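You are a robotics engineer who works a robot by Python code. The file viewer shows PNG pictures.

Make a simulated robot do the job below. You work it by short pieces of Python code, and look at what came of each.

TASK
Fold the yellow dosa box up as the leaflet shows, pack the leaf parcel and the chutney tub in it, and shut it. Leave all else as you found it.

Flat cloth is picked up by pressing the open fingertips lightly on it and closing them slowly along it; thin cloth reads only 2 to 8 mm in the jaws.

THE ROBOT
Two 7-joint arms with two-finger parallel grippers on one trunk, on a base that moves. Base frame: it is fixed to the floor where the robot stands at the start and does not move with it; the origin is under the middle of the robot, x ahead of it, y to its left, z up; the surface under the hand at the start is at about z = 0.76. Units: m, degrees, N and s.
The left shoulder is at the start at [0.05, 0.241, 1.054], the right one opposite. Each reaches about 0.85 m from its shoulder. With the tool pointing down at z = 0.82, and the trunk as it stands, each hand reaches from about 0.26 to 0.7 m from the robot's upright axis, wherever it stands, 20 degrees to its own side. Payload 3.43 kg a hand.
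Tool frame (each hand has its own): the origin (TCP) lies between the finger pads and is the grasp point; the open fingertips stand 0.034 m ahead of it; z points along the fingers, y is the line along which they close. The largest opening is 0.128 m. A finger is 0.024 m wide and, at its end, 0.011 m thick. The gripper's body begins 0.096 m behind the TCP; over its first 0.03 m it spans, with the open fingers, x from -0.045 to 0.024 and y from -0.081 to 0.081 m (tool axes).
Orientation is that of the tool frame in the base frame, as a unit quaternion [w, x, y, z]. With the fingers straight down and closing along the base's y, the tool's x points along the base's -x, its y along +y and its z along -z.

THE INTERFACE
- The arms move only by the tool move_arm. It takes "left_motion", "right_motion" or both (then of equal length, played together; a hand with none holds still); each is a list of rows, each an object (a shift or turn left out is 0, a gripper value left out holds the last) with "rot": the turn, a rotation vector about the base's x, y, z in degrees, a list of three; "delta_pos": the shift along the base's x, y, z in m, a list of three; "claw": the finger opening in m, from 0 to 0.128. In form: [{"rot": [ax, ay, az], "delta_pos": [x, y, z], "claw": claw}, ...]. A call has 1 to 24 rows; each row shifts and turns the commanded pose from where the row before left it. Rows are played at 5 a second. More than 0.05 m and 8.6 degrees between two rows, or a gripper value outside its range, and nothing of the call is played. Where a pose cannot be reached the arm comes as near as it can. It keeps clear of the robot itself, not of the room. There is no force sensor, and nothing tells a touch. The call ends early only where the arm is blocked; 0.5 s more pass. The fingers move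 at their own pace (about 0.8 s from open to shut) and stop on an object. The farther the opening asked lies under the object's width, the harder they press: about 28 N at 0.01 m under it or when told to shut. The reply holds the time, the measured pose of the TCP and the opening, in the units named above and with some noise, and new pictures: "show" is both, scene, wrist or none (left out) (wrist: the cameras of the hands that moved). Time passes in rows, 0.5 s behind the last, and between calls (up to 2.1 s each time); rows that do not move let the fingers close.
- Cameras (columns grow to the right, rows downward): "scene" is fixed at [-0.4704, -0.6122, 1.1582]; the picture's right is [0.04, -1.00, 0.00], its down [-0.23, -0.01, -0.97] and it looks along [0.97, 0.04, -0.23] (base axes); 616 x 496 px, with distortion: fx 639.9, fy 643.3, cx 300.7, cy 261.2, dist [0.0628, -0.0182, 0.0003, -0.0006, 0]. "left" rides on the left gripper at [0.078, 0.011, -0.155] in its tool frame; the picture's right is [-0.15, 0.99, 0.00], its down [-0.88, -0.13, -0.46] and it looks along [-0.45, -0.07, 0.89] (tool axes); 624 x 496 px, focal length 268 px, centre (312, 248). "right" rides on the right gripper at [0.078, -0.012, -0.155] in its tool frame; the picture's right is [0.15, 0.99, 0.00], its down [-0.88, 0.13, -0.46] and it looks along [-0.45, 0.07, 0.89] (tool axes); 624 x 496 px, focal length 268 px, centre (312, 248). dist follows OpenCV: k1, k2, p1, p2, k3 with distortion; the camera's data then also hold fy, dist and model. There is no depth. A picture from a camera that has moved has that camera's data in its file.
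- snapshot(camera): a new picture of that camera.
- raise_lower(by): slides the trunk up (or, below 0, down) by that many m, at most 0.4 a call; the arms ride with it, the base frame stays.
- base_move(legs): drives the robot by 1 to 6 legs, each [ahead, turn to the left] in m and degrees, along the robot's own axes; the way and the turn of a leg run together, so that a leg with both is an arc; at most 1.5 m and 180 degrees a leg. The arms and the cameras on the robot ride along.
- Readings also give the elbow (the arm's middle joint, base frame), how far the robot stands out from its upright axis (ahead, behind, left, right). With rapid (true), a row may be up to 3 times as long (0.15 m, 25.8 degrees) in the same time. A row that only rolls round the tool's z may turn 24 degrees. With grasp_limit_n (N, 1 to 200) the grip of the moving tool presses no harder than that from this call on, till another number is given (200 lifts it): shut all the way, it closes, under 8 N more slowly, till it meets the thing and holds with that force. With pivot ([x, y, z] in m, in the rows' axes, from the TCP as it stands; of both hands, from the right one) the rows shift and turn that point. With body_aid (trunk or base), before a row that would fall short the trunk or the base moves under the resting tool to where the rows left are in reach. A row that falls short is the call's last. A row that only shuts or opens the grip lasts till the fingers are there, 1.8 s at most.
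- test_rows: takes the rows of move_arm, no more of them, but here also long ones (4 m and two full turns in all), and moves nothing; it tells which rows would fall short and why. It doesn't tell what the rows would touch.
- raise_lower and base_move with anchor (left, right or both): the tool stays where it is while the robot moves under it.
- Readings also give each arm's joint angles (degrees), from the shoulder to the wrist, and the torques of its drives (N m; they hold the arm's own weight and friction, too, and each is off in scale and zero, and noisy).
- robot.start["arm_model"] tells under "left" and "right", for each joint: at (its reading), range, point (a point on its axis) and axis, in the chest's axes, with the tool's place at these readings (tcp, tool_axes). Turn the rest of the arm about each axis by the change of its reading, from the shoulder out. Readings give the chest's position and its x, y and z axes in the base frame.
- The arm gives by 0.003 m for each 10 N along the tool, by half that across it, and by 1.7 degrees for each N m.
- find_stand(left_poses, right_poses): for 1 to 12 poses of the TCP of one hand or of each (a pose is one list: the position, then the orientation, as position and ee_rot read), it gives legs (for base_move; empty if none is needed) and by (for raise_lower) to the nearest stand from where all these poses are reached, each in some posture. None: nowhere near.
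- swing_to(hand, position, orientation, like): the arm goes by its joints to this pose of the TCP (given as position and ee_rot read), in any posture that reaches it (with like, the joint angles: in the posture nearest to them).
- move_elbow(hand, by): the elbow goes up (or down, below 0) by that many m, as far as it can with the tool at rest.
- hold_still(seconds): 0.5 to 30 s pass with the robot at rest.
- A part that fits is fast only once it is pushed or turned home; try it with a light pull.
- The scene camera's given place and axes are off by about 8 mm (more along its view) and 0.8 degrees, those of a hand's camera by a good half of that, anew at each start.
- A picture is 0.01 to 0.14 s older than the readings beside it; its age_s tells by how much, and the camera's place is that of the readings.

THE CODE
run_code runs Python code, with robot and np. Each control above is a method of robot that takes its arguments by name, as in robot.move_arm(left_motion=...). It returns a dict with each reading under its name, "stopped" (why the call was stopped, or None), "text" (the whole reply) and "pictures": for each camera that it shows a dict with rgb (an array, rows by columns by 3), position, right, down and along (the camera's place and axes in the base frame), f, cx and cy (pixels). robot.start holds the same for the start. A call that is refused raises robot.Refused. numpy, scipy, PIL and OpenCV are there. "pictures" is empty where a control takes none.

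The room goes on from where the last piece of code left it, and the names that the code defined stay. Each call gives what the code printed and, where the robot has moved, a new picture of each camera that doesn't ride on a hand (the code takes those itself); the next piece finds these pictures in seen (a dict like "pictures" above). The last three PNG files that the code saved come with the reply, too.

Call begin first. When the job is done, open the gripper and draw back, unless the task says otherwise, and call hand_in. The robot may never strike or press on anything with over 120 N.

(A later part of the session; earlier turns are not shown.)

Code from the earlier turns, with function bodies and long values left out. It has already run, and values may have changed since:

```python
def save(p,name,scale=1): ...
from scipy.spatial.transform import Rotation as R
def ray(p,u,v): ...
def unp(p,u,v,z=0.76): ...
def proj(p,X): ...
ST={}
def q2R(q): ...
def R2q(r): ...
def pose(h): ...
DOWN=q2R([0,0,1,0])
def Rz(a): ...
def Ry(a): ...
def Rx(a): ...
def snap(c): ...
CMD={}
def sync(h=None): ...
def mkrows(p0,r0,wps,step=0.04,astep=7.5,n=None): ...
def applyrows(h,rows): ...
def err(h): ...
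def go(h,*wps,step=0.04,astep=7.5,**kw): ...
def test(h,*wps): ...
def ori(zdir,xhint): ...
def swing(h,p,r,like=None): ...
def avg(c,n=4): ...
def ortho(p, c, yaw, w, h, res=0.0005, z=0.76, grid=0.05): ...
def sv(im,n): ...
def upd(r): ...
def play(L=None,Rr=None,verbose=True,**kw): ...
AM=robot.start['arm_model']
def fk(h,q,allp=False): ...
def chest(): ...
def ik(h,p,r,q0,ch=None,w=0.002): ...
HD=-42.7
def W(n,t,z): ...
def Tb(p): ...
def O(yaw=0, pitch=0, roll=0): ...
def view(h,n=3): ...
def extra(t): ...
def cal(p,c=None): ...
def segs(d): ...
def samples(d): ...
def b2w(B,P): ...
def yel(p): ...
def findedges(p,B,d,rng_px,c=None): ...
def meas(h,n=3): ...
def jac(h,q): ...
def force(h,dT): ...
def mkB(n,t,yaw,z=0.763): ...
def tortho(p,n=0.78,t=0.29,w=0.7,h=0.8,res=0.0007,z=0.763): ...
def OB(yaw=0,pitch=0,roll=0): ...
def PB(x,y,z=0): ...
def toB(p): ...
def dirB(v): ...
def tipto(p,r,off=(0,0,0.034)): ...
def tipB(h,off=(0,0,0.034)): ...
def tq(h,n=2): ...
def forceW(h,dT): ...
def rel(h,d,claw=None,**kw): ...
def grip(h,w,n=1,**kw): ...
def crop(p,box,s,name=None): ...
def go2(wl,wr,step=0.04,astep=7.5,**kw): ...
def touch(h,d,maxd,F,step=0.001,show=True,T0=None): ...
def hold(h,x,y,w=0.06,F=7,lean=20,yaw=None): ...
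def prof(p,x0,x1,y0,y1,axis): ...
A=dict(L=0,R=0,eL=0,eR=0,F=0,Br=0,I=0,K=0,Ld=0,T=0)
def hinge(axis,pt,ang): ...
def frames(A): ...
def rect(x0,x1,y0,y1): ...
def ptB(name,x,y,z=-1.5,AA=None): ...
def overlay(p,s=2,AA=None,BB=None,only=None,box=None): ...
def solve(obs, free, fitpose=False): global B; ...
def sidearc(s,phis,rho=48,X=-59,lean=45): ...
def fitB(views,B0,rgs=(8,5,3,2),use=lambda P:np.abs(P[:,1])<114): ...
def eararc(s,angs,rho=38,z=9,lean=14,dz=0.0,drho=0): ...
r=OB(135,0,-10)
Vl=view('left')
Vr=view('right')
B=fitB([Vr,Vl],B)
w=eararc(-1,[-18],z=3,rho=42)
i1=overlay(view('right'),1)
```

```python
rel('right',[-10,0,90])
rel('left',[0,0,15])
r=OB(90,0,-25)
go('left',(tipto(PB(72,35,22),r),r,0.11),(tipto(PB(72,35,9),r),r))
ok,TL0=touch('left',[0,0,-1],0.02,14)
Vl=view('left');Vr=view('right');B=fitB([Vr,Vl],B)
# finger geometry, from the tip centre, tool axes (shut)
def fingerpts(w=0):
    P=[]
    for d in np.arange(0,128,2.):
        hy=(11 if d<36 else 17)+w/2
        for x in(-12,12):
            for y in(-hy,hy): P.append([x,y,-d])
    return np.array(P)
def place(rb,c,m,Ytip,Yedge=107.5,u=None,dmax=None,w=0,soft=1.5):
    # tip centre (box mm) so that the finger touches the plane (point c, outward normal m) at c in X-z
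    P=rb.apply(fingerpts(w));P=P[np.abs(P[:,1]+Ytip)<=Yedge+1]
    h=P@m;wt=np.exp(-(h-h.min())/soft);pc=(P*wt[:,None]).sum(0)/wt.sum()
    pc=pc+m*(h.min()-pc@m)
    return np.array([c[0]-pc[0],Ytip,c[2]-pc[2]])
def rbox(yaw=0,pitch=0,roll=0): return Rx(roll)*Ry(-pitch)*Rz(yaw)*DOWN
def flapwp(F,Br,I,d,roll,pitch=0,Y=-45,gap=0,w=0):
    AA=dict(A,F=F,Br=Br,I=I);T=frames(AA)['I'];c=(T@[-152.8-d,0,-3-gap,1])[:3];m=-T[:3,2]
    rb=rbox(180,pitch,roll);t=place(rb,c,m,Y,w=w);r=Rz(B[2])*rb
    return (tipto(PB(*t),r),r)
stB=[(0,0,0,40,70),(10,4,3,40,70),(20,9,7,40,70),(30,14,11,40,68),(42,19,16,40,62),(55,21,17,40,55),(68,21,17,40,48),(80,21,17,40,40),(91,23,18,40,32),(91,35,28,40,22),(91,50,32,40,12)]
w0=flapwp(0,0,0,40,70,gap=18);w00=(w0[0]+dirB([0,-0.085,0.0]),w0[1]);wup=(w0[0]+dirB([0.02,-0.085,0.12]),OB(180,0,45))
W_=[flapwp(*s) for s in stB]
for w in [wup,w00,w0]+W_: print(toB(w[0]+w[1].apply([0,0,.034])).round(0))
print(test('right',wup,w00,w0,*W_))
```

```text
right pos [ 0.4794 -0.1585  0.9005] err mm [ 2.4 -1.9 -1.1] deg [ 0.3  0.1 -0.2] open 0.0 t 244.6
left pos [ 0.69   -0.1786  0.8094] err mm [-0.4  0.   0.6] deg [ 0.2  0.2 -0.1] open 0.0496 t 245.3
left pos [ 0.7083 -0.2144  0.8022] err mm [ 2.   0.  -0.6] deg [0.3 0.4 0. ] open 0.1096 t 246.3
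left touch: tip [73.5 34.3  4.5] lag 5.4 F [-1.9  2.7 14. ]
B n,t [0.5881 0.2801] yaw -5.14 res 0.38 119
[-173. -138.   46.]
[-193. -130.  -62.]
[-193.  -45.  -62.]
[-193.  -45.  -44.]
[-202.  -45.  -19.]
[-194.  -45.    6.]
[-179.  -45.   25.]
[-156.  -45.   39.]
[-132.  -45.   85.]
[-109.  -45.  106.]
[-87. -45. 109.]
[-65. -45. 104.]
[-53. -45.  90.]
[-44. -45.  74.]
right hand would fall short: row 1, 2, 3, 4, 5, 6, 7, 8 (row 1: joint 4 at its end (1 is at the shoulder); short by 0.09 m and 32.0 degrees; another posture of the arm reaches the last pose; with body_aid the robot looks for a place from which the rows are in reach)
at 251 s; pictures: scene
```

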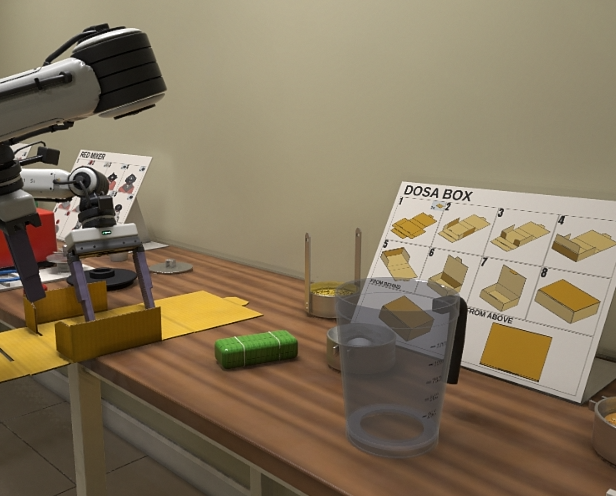

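```python
def standch(n,t,z,hd=0): return W(n,t,z),Rz(HD+hd).as_matrix()
def pathik(h,wps,ch=None,q0=None,start=None,show=False):
    q=np.array(q0 if q0 is not None else ST[h+'_joint angles'],float);lo,hi=np.array(AM[h]['range']).T
    p0,r0=start or wps[0][:2];worst=0;Q=[]
    for w in wps:
        p1,r1=w[0],w[1];rv=(r1*r0.inv()).as_rotvec();k=max(1,int(np.degrees(np.linalg.norm(rv))/30)+1,int(np.linalg.norm(p1-p0)/0.15)+1)
        for i in range(1,k+1):
            q,e,el=ik(h,p0+(p1-p0)*i/k,R.from_rotvec(rv*i/k)*r0,q,ch,w=0.01);worst=max(worst,e)
        Q.append(q);p0,r0=p1,r1
        if show: print(q.round(0),round(e,1),el.round(2))
    Q=np.array(Q);return round(worst,1),np.minimum(Q-lo,hi-Q).min(0).round(0),Q[:,3].min().round(0)
for q4 in(144,135,120,30,10):
    q=np.array([100,50,-90,q4,-80,90,0.]);pts=fk('right',q,True)[2];print(q4,np.linalg.norm(pts[5]-pts[1]))
stC=[(91,70,35,40,6,0),(91,88,45,40,0,-4),(91,85,70,42,0,-8),(91,88,90,44,0,-10)]
WC=[flapwp(*s) for s in stC]
for n,t,z,hd in[(0.148,0.285,1.09,0),(0.148,0.285,1.2,0),(0.06,0.285,1.09,0),(0.06,0.285,1.16,0),(0.08,0.36,1.12,-10),(0.06,0.33,1.12,-10)]:
    ch=standch(n,t,z,hd);print((n,t,z,hd),pathik('right',[wup,w00,w0]+W_+WC,ch),pathik('left',[CMD['left']],ch))
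```

```text
144 0.22670102768193434
135 0.27051415293330233
120 0.3397252543284802
30 0.5996077980930004
10 0.6112122517171942
(0.148, 0.285, 1.09, 0) (np.float64(2.6), array([ 31.,  22.,   0.,   0.,  86.,  68., 113.]), np.float64(98.0)) (np.float64(0.0), array([ 97.,  49.,  67.,  64.,  77.,  43., 126.]), np.float64(80.0))
(0.148, 0.285, 1.2, 0) (np.float64(0.2), array([52., 26.,  0., 12., 75., 69., 90.]), np.float64(91.0)) (np.float64(0.0), array([106.,  45.,  64.,  67.,  73.,  52., 118.]), np.float64(69.0))
(0.06, 0.285, 1.09, 0) (np.float64(0.0), array([ 52.,  30.,  19.,  15.,  95.,  47., 111.]), np.float64(74.0)) (np.float64(0.0), array([ 93.,  34.,  70.,  43.,  80.,  38., 106.]), np.float64(45.0))
(0.06, 0.285, 1.16, 0) (np.float64(0.0), array([ 67.,  32.,  27.,  21.,  91.,  47., 105.]), np.float64(71.0)) (np.float64(0.0), array([99., 30., 69., 33., 80., 43., 99.]), np.float64(35.0))
(0.08, 0.36, 1.12, -10) (np.float64(0.0), array([ 68.,  32.,  32.,  27.,  91.,  40., 115.]), np.float64(73.0)) (np.float64(0.0), array([ 98.,  45.,  68.,  61.,  77.,  46., 122.]), np.float64(63.0))
(0.06, 0.33, 1.12, -10) (np.float64(0.0), array([ 71.,  26.,  36.,  29.,  90.,  37., 115.]), np.float64(63.0)) (np.float64(0.0), array([ 98.,  46.,  69.,  56.,  78.,  44., 116.]), np.float64(58.0))
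at 251 s; pictures: none, as the robot has not moved
```

```python
rel('left',[0,5,30]);rel('left',[0,15,50])
upd(robot.raise_lower(by=0.04))
upd(robot.base_move(legs=[[-0.08,0]]));sync();print(Tb(ST['chest position']),ST['robot x, y, heading'])
r=OB(90,0,-25)
go('left',(tipto(PB(72,45,110),r),r,0.11),(tipto(PB(72,35,30),r),r,0.11),(tipto(PB(72,35,9),r),r))
ok,TL0=touch('left',[0,0,-1],0.02,14)
Vl=view('left');B=fitB([Vl],B)
w0=flapwp(0,0,0,40,70,gap=18);w00=(w0[0]+dirB([0,-0.085,0.0]),w0[1]);wup=(w0[0]+dirB([0.0,-0.1,0.12]),OB(180,0,50))
W_=[flapwp(*s) for s in stB];WC=[flapwp(*s) for s in stC]
print(Tb(CMD['right'][0]))
print(test('right',(CMD['right'][0]+dirB([0.03,-0.1,0]),OB(180,0,20)),wup,w00,w0,*W_,*WC))
```

```text
left pos [ 0.7098 -0.2102  0.8221] err mm [-0.3  0.9 -0.7] deg [0.  0.2 0.2] open 0.1097 t 251.5
left pos [ 0.7195 -0.2023  0.873 ] err mm [-1.7 -1.3  0.2] deg [-0.1  0.2  0.2] open 0.1097 t 252.5
[0.0686 0.2838 1.136 ] [0.2451, 0.1631, -42.7]
left pos [ 0.7061 -0.2116  0.8013] err mm [-1.   1.6 -1.5] deg [ 0.1 -0.1  0.1] open 0.1097 t 256.6
left touch: tip [71.4 34.6  4.4] lag 7.4 F [-2.3  2.9 17.2]
B n,t [0.59   0.2783] yaw -5.25 res 0.19 77
[0.3815 0.2084 0.9413]
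every row is in reach
at 261 s; pictures: scene
```

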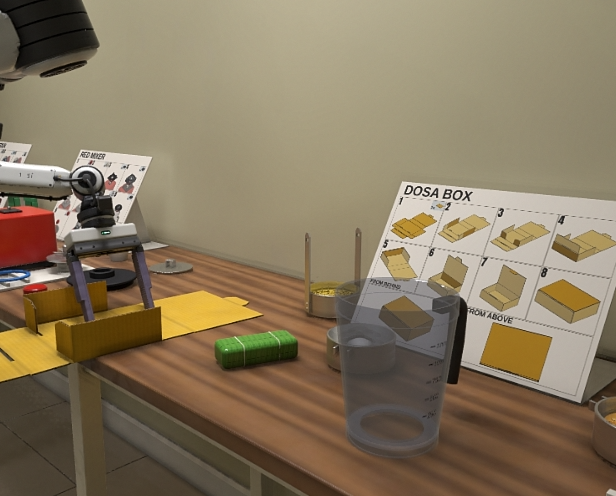

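```python
go('right',(CMD['right'][0]+dirB([0.03,-0.1,0]),OB(180,0,20)),wup,w00)
go('right',w0,step=0.02)
print(tipB('right'),ST['right_joint angles'])
sv(np.hstack([overlay(view('left'),1.5),overlay(view('right'),1.5)]),'a.png')
```

```text
right pos [ 0.3702 -0.1581  0.7124] err mm [-2.8  2.8 -0.6] deg [ 0.3 -0.3  0.1] open 0.0 t 263.5
right pos [ 0.4346 -0.1019  0.7123] err mm [-1.5  2.1 -0.7] deg [ 0.  0. -0.] open 0.0 t 264.8
[-195.3072  -44.7195  -62.3206] [40.6, 54.3, -96.0, 98.6, -8.9, 27.0, -45.5]
at 265 s; pictures: scene, a.png
```

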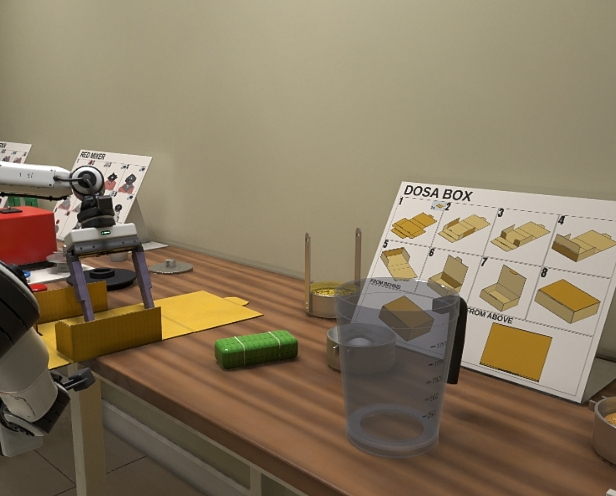

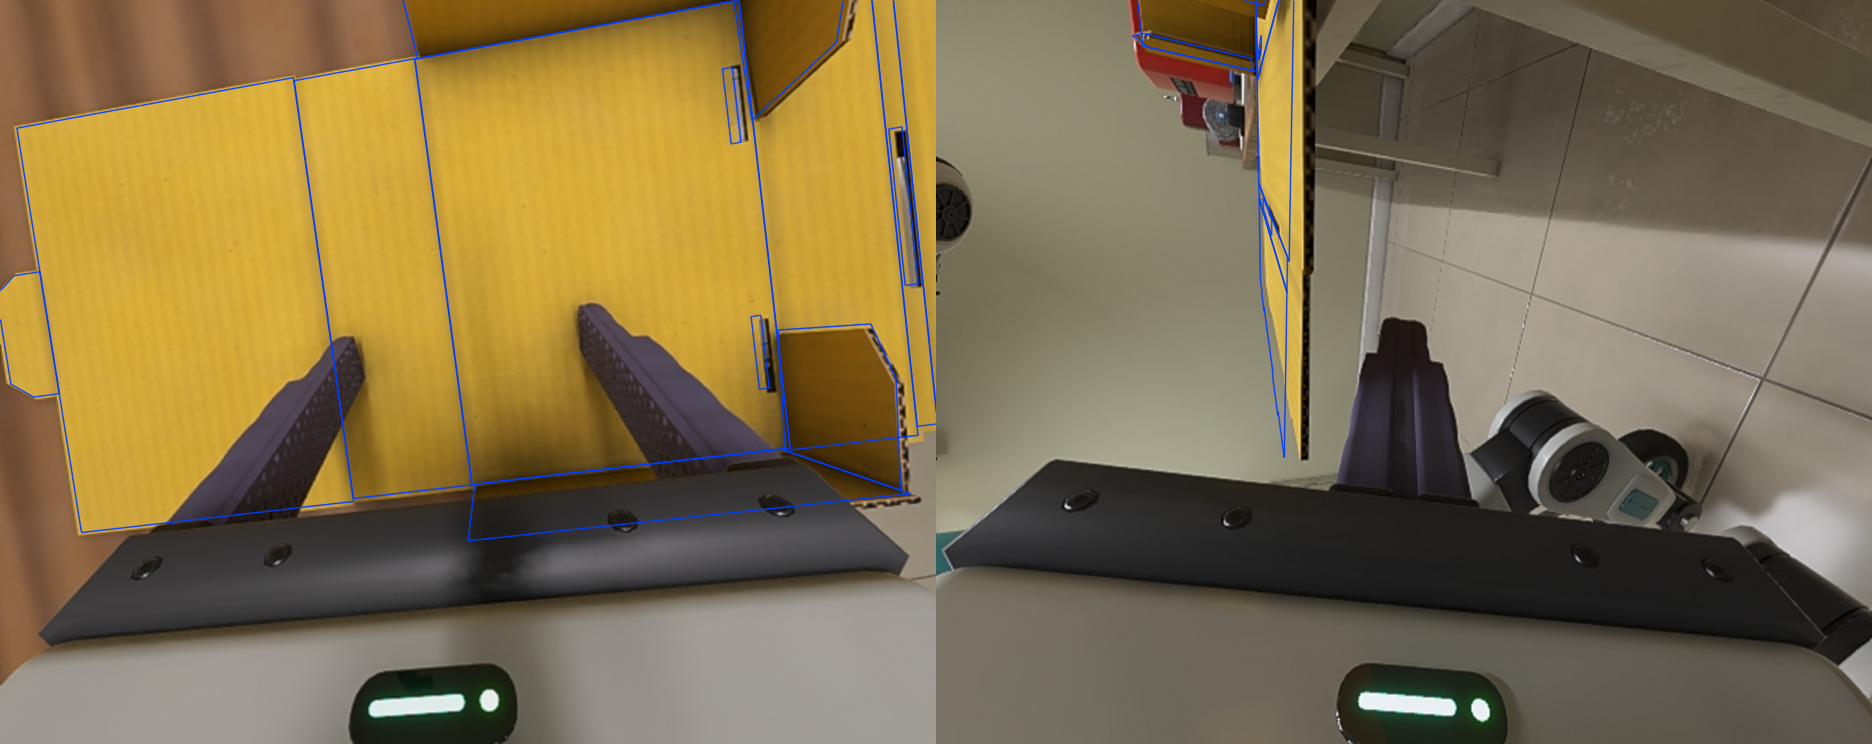

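```python
go('right',*W_[:5],step=0.012,astep=4)
A.update(F=42,Br=19,I=16);i1=overlay(view('right'),1)
go('right',W_[5],step=0.012,astep=4)
A.update(F=55,Br=21,I=17)
sv(np.hstack([i1,overlay(view('left'),1),overlay(view('right'),1)]),'a.png')
```

```text
right pos [ 0.4599 -0.129   0.8178] err mm [-2.2  1.  -0.4] deg [ 0.2 -0.1  0.2] open 0.0 t 268.0
right pos [ 0.4777 -0.1457  0.8683] err mm [-2.   0.5  0.7] deg [0.1 0.1 0.4] open 0.0 t 269.4
at 269 s; pictures: scene, a.png
```

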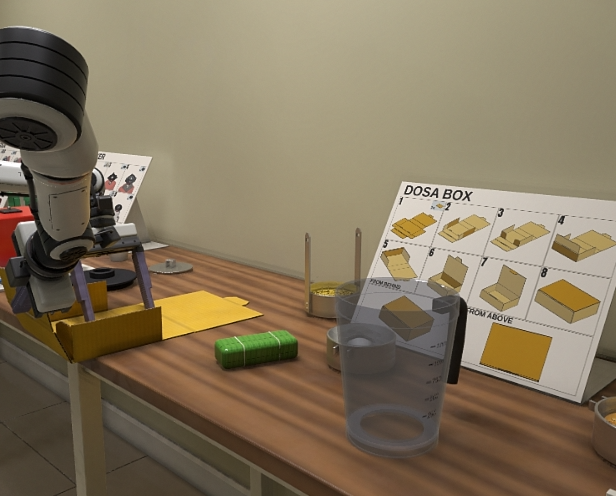

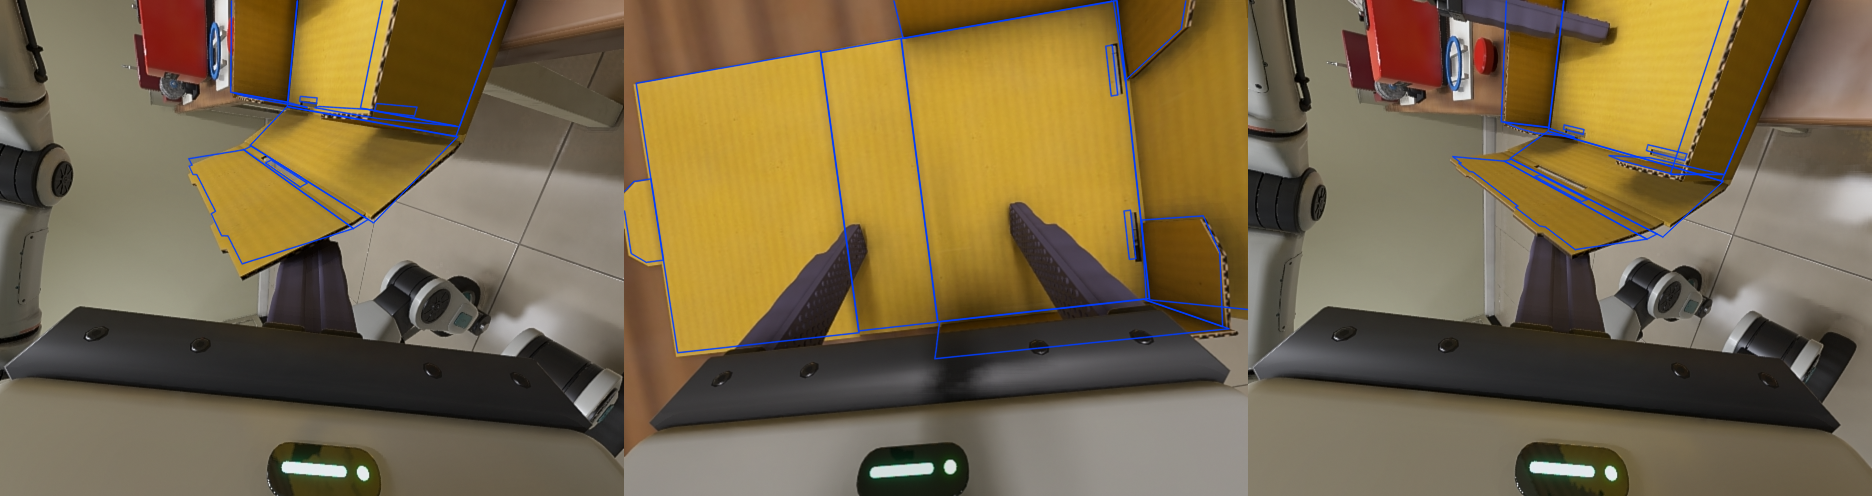

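```python
A.update(R=86,L=86)
go('right',*W_[6:9],step=0.01,astep=4)
A.update(F=91,Br=23,I=18);i1=overlay(view('right'),1)
go('right',W_[9],step=0.01,astep=4)
A.update(F=91,Br=35,I=28)
sv(np.hstack([i1,overlay(view('left'),1),overlay(view('right'),1)]),'a.png')
crop(snap('scene'),(0,230,300,400),4,'b.png');
```

```text
right pos [ 0.5287 -0.1878  0.895 ] err mm [-3.5  2.  -0.5] deg [0.3 0.7 0.2] open 0.0 t 271.7
right pos [ 0.5414 -0.193   0.8854] err mm [-2.7  2.   1.1] deg [ 0.   0.4 -0.3] open 0.0 t 272.7
at 273 s; pictures: scene, a.png, b.png
```

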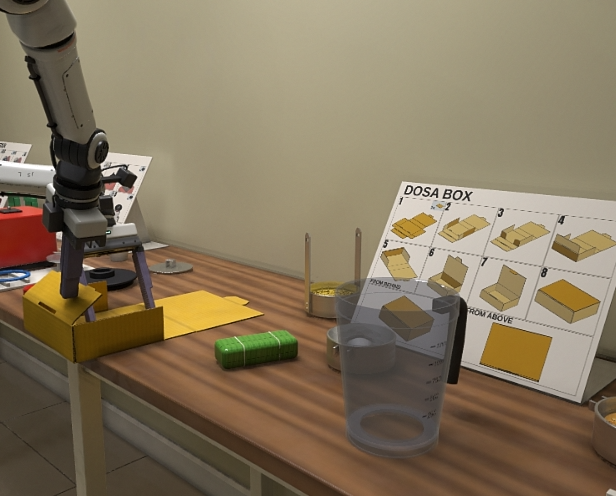

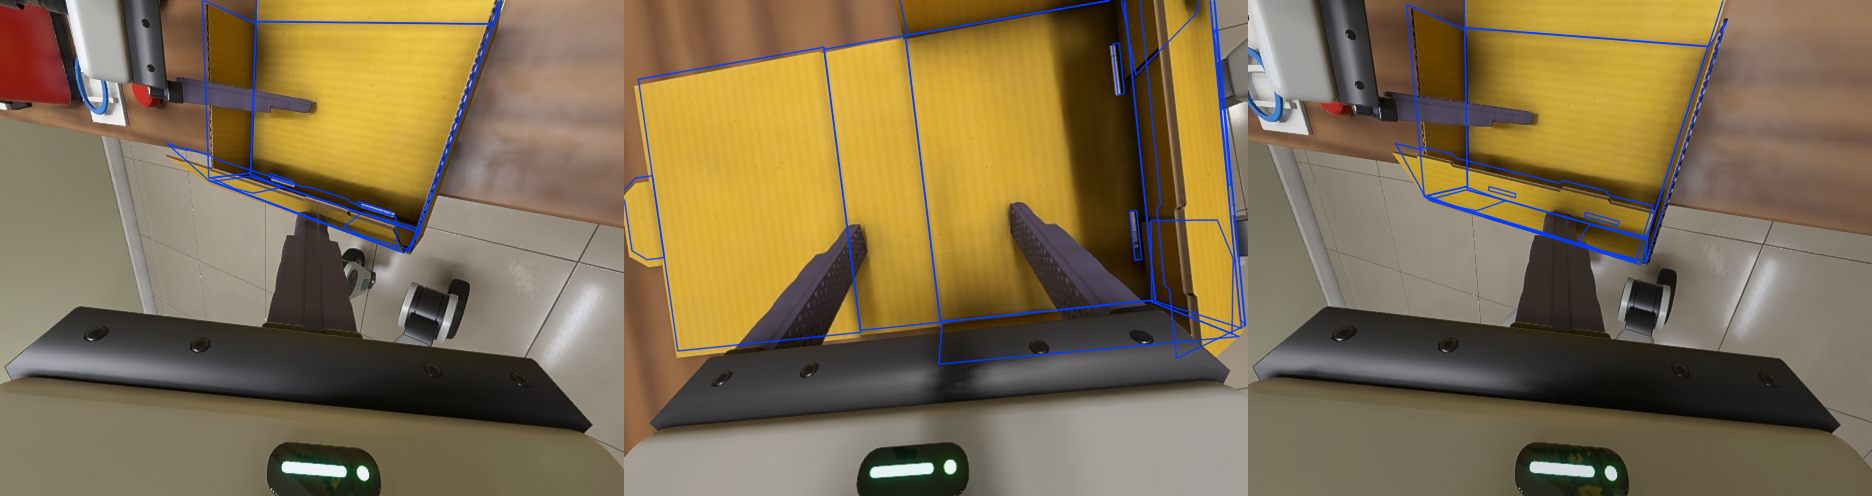

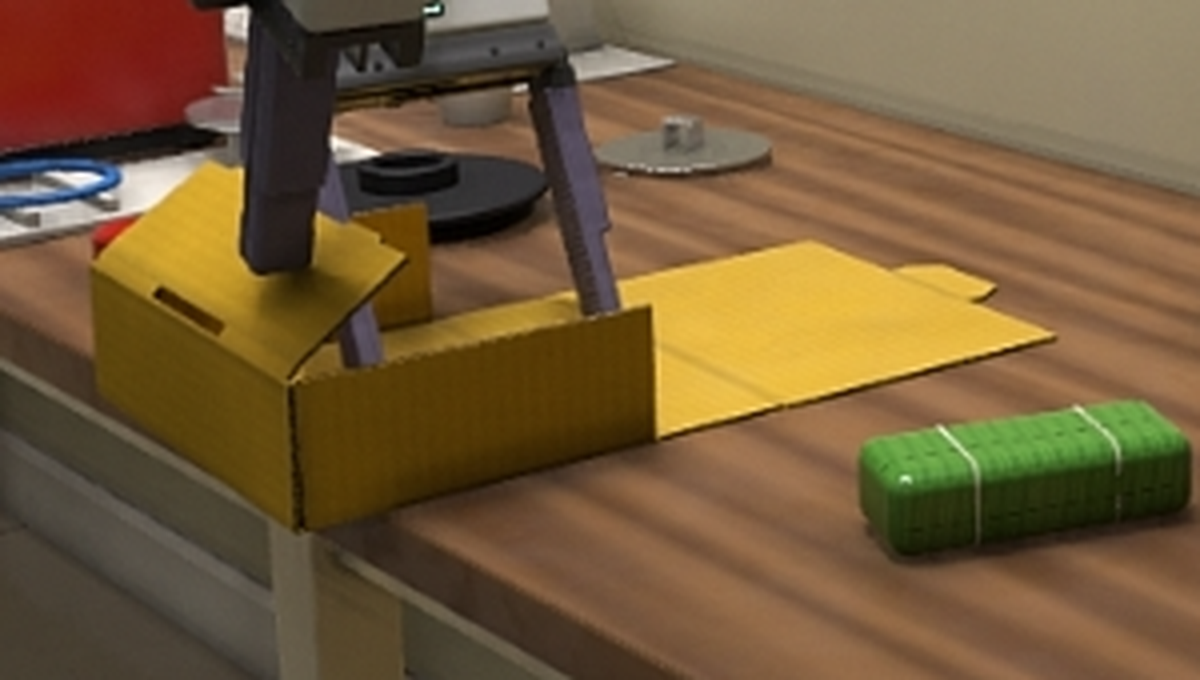

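```python
TR0=tq('right',3)
go('right',W_[10],step=0.008,astep=4)
A.update(F=91,Br=50,I=32);i1=overlay(view('right'),1)
go('right',WC[0],step=0.008,astep=4)
A.update(F=91,Br=70,I=35)
sv(np.hstack([i1,overlay(view('left'),1),overlay(view('right'),1)]),'a.png')
crop(snap('scene'),(0,230,300,400),4,'b.png');print(tipB('right'),Rz(-B[2]).apply(forceW('right',tq('right')-TR0)))
```

```text
right pos [ 0.5533 -0.1964  0.8736] err mm [-1.2  1.7  3.1] deg [-0.3  0.2 -0.1] open 0.0 t 273.7
right pos [ 0.5724 -0.2102  0.8521] err mm [0.5 2.  1.4] deg [0.1 0.2 0.2] open 0.0 t 275.0
[-22.756  -43.374   55.2813] [ 2.553   2.9391 -3.8517]
at 275 s; pictures: scene, a.png, b.png
```

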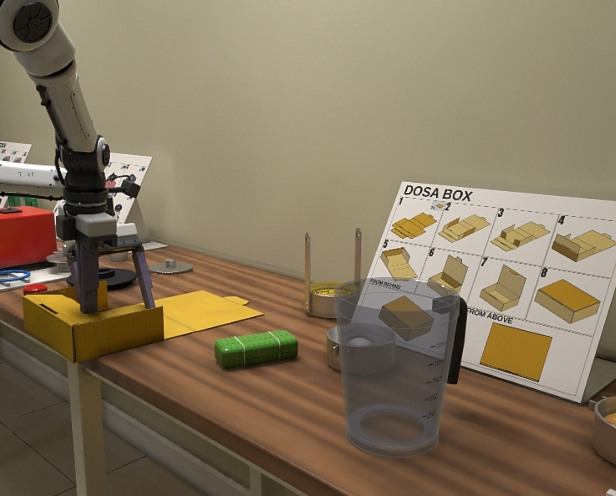

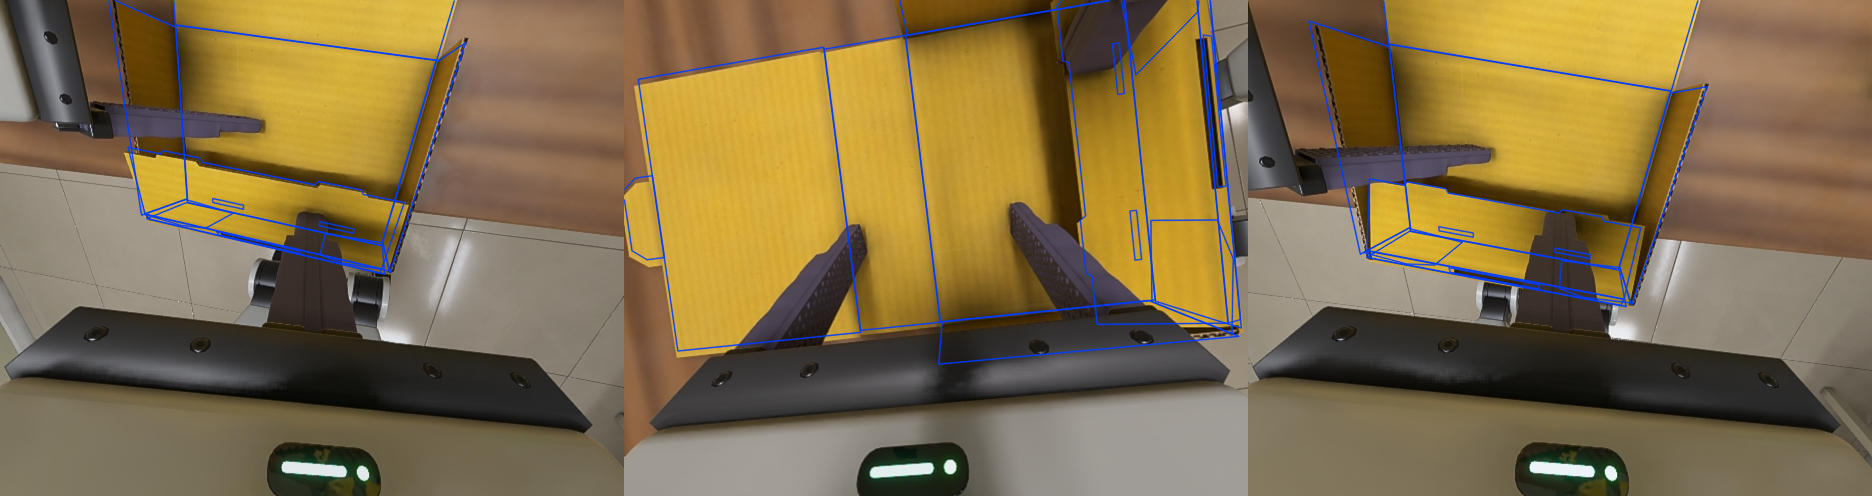

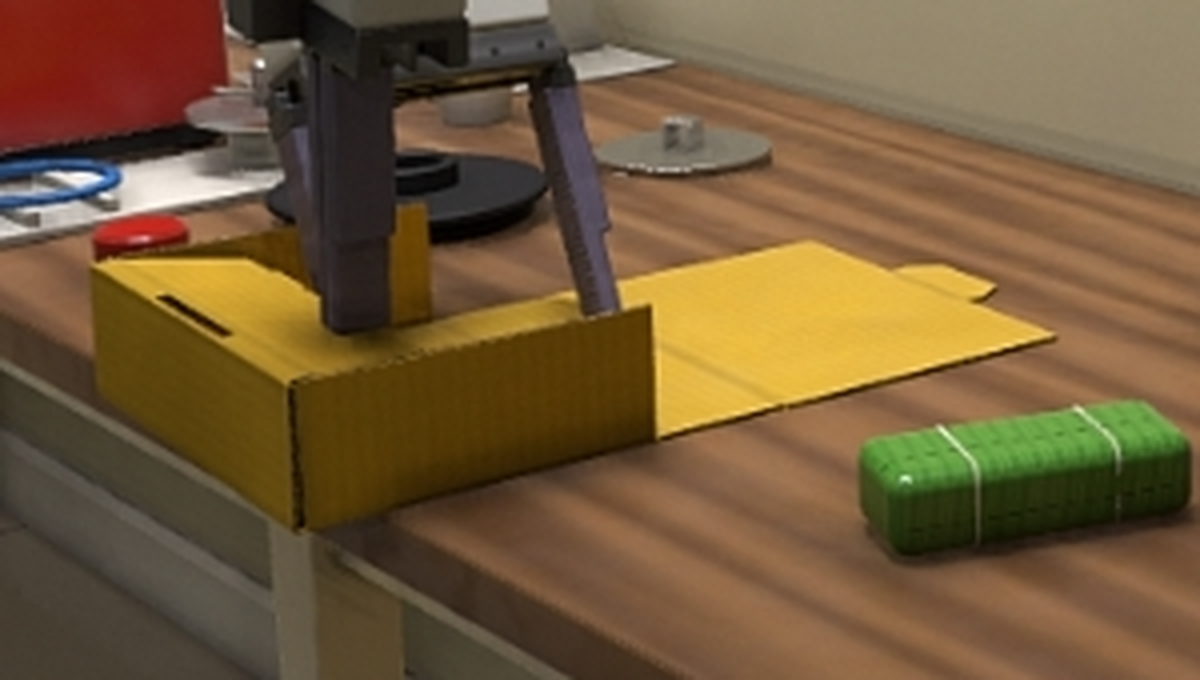

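```python
A.update(L=89,R=87)
go('right',flapwp(91,78,41,41,3,-2),flapwp(91,85,48,42,0,-4),step=0.007,astep=4)
A.update(F=91,Br=85,I=48);i1=overlay(view('right'),1)
go('right',flapwp(91,86,58,43,0,-6),flapwp(91,86,68,44,0,-8),step=0.006,astep=4)
A.update(F=91,Br=86,I=68)
sv(np.hstack([i1,overlay(view('left'),1),overlay(view('right'),1)]),'a.png')
crop(snap('scene'),(0,230,300,400),4,'b.png');print(tipB('right'),Rz(-B[2]).apply(forceW('right',tq('right')-TR0)))
```

```text
right pos [ 0.5713 -0.206   0.8305] err mm [-0.4  0.6  3.2] deg [ 0.   0.1 -0.1] open 0.0 t 276.2
right pos [ 0.5658 -0.2015  0.8158] err mm [ 0.1 -1.5  1.8] deg [-0.3 -0.5 -0.2] open 0.0 t 277.5
[-37.9149 -45.8349  19.0901] [ 8.5581  1.7966 -7.6832]
at 277 s; pictures: scene, a.png, b.png
```

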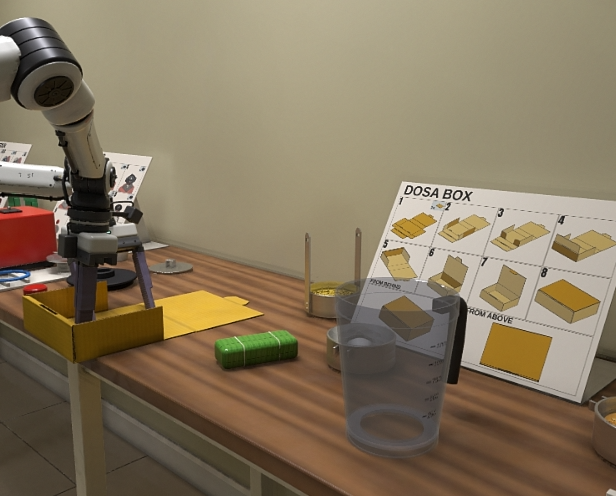

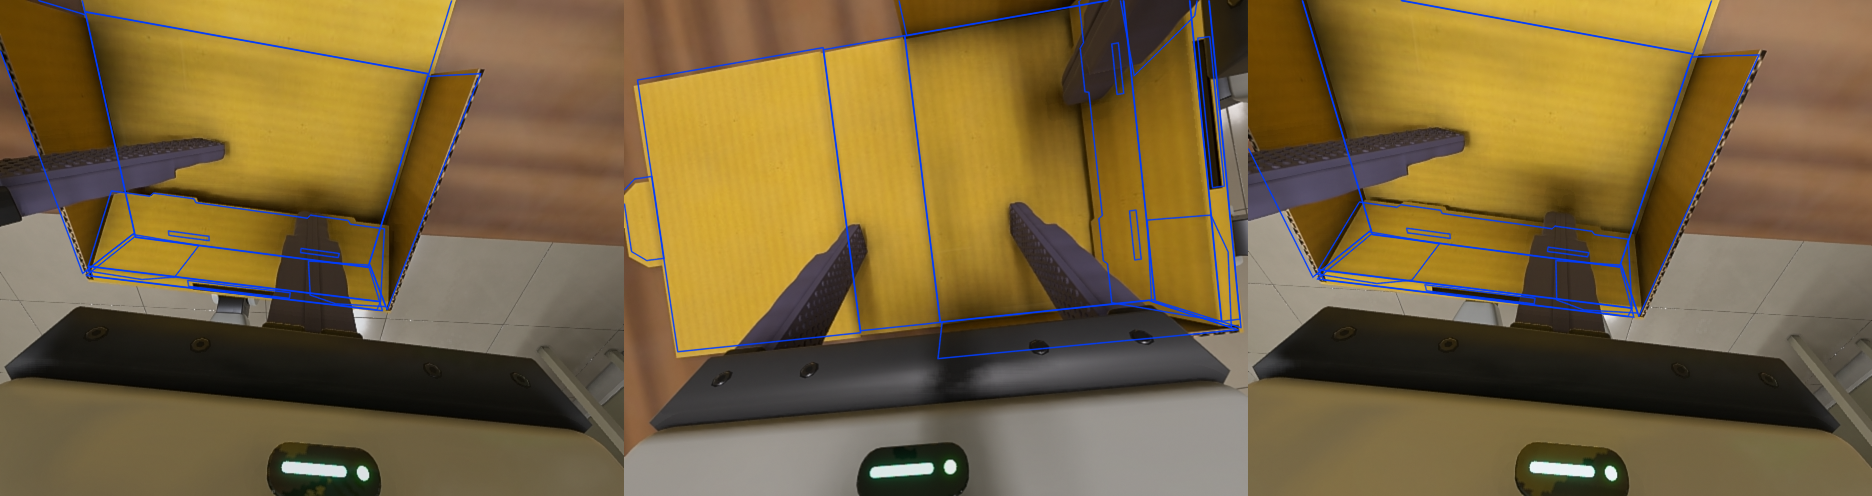

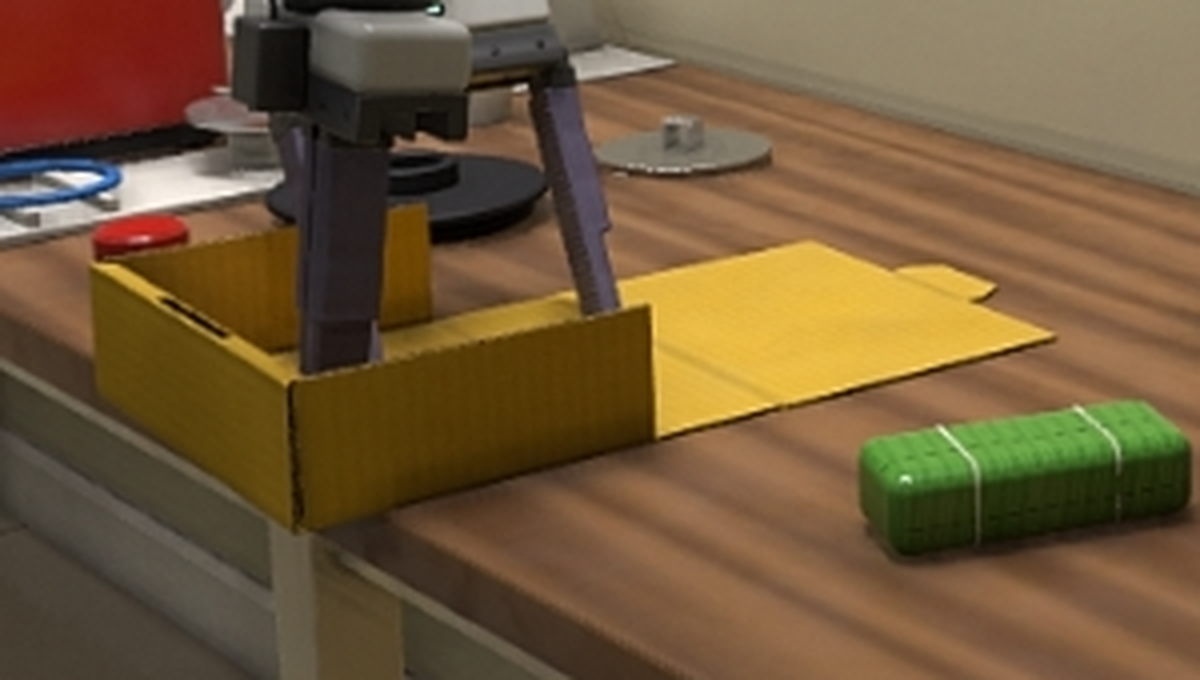

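```python
ims=[]
for I in(74,80,85,89):
    go('right',flapwp(91,87,I,45,0,-9),step=0.004,astep=4,verbose=False)
    A.update(F=91,Br=87,I=I);ims.append(overlay(view('right'),2,box=(40,150,460,350),only=['floor','I']))
    print(I,tipB('right').round(1),Rz(-B[2]).apply(err('right')[0]).round(1),Rz(-B[2]).apply(forceW('right',tq('right')-TR0)).round(1),Rz(-B[2]).apply(forceW('left',tq('left')-TL0)).round(1))
sv(np.vstack([np.hstack(ims[:2]),np.hstack(ims[2:])]),'a.png')
sv(overlay(view('left'),2,only=['floor','Ld']),'b.png')
```

```text
74 [-41.8 -44.6  14.3] [1.9 0.4 1. ] [ 8.5  0.9 -7. ] [ 1.3  1.2 14.9]
80 [-43.3 -45.8  12.9] [ 4.7 -0.9  2.1] [11.8  1.5 -6.3] [-1.7  1.6 16.6]
85 [-48.4 -44.   11. ] [3.5 0.9 2.2] [12.4  2.  -6.7] [-3.3  1.3 16.1]
89 [-49.6 -44.9  11.1] [5.6 0.  4.5] [13.9  2.4 -6.6] [-3.2  1.  16.1]
at 280 s; pictures: scene, a.png, b.png
```

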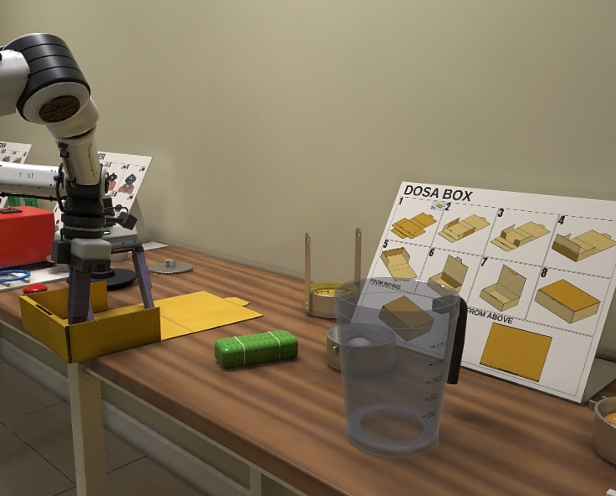

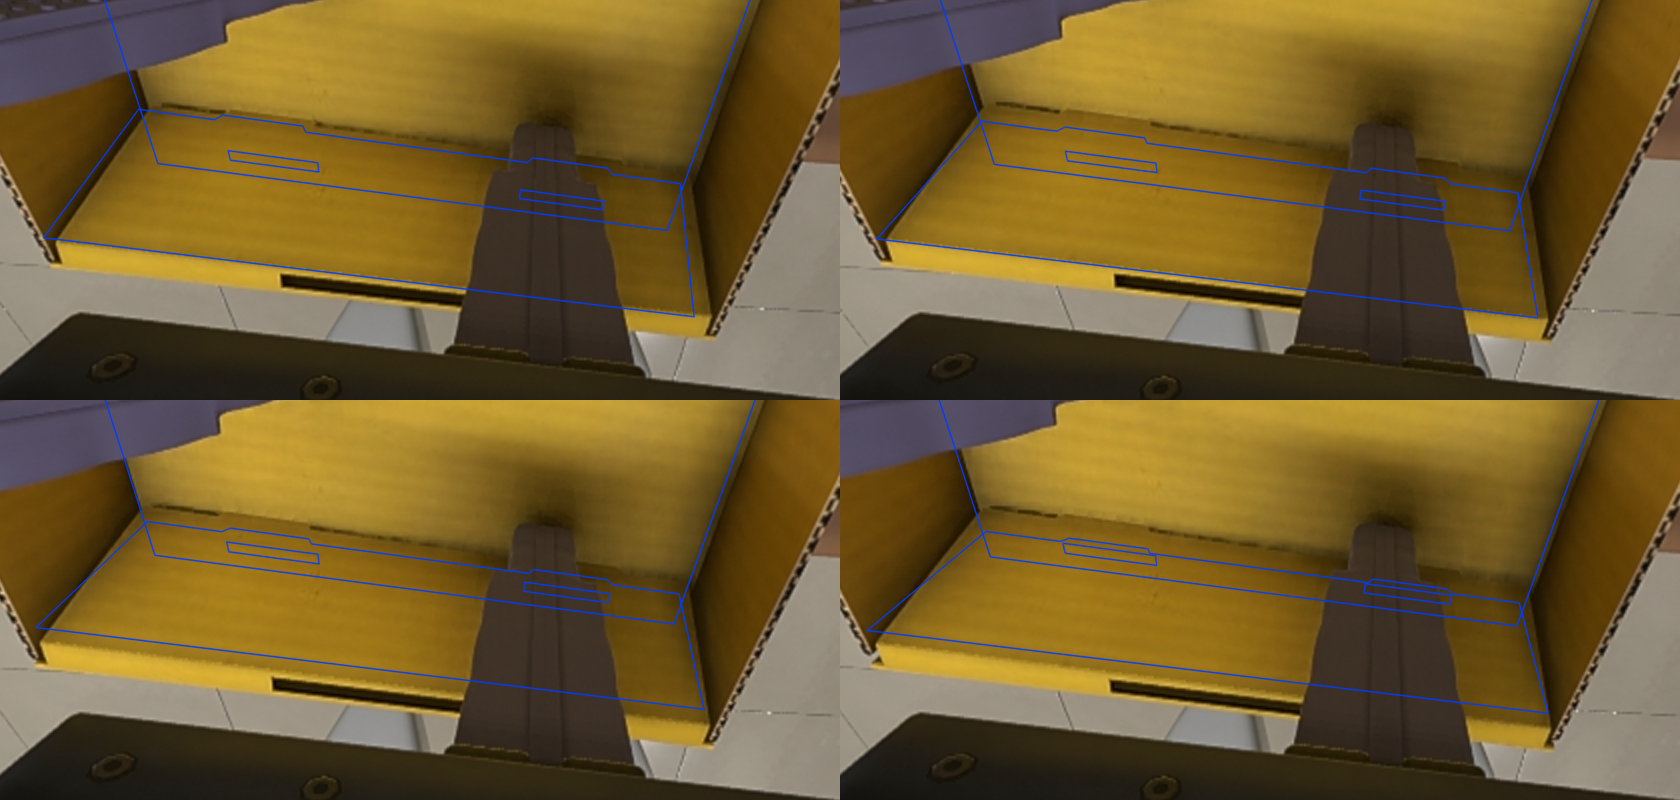

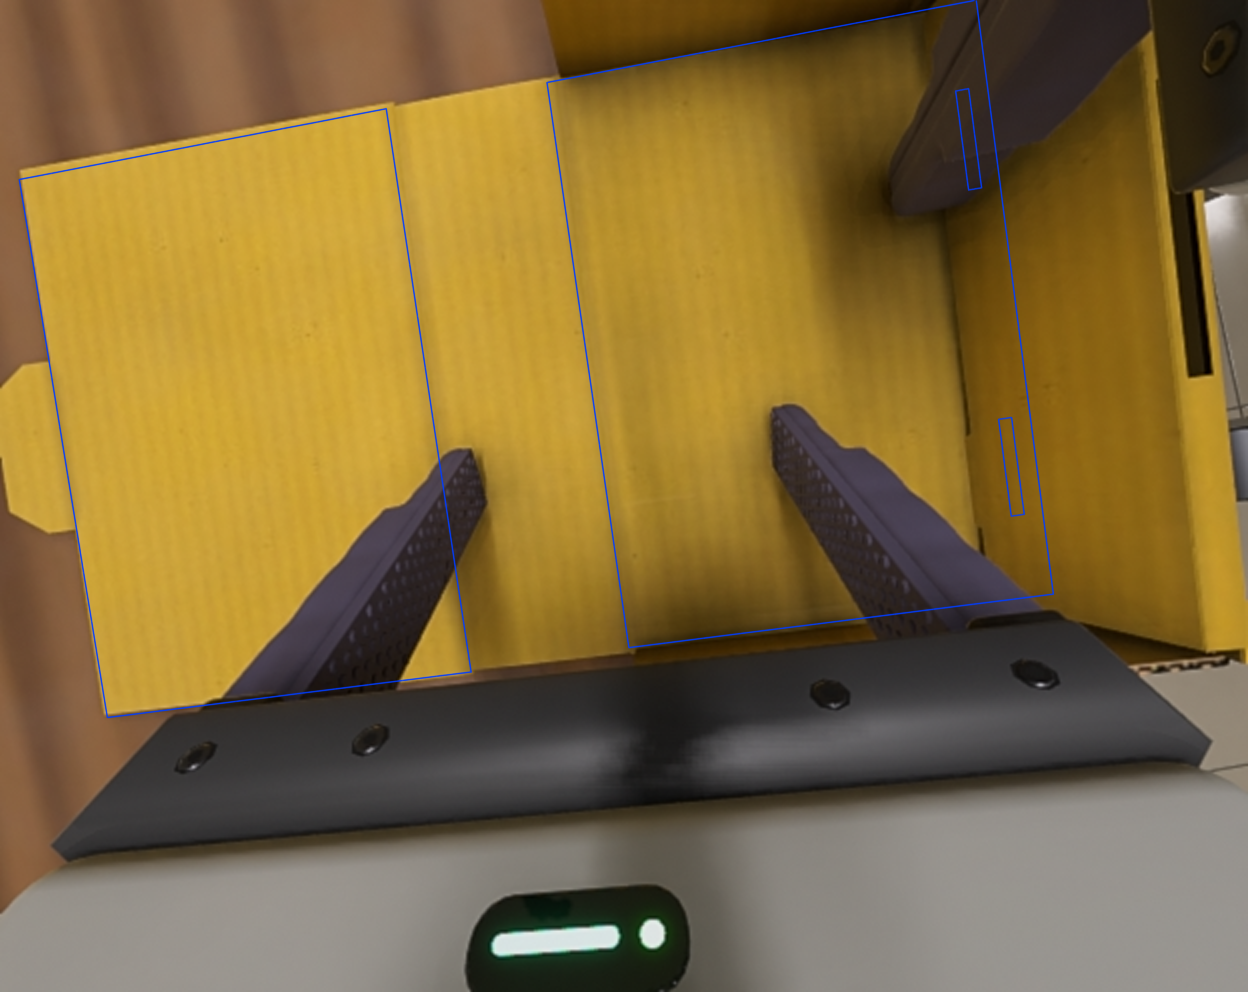

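```python
ims=[]
for d in([0,0,4],[-1,0,3],[-3,0,2],[-3,0,1.5]):
    rel('right',d,step=0.002,verbose=False)
    ims.append(overlay(view('right'),2,box=(40,150,460,350),only=['floor']))
    print(d,tipB('right').round(1),Rz(-B[2]).apply(err('right')[0]).round(1),Rz(-B[2]).apply(forceW('right',tq('right')-TR0)).round(1),Rz(-B[2]).apply(forceW('left',tq('left')-TL0)).round(1))
sv(np.vstack([np.hstack(ims[:2]),np.hstack(ims[2:])]),'a.png')
sv(overlay(view('left'),2,only=['floor','Ld']),'b.png')
```

```text
[0, 0, 4] [-50.6 -45.2  12.1] [ 4.7 -0.1  1.5] [11.7  0.5 -7.1] [-3.4  1.2 15.5]
[-1, 0, 3] [-51.  -45.9  15.9] [ 5.2 -0.8  2.3] [12.5  2.2 -8.1] [-4.   1.3 16.1]
[-3, 0, 2] [-53.6 -45.3  17.3] [ 5.6 -0.3  1.7] [14.6  1.4 -7.1] [-3.8  0.9 15.7]
[-3, 0, 1.5] [-55.7 -45.1  19.4] [ 6.3 -0.2  2.3] [15.5  1.9 -6.7] [-5.5  0.4 16.3]
at 283 s; pictures: scene, a.png, b.png
```

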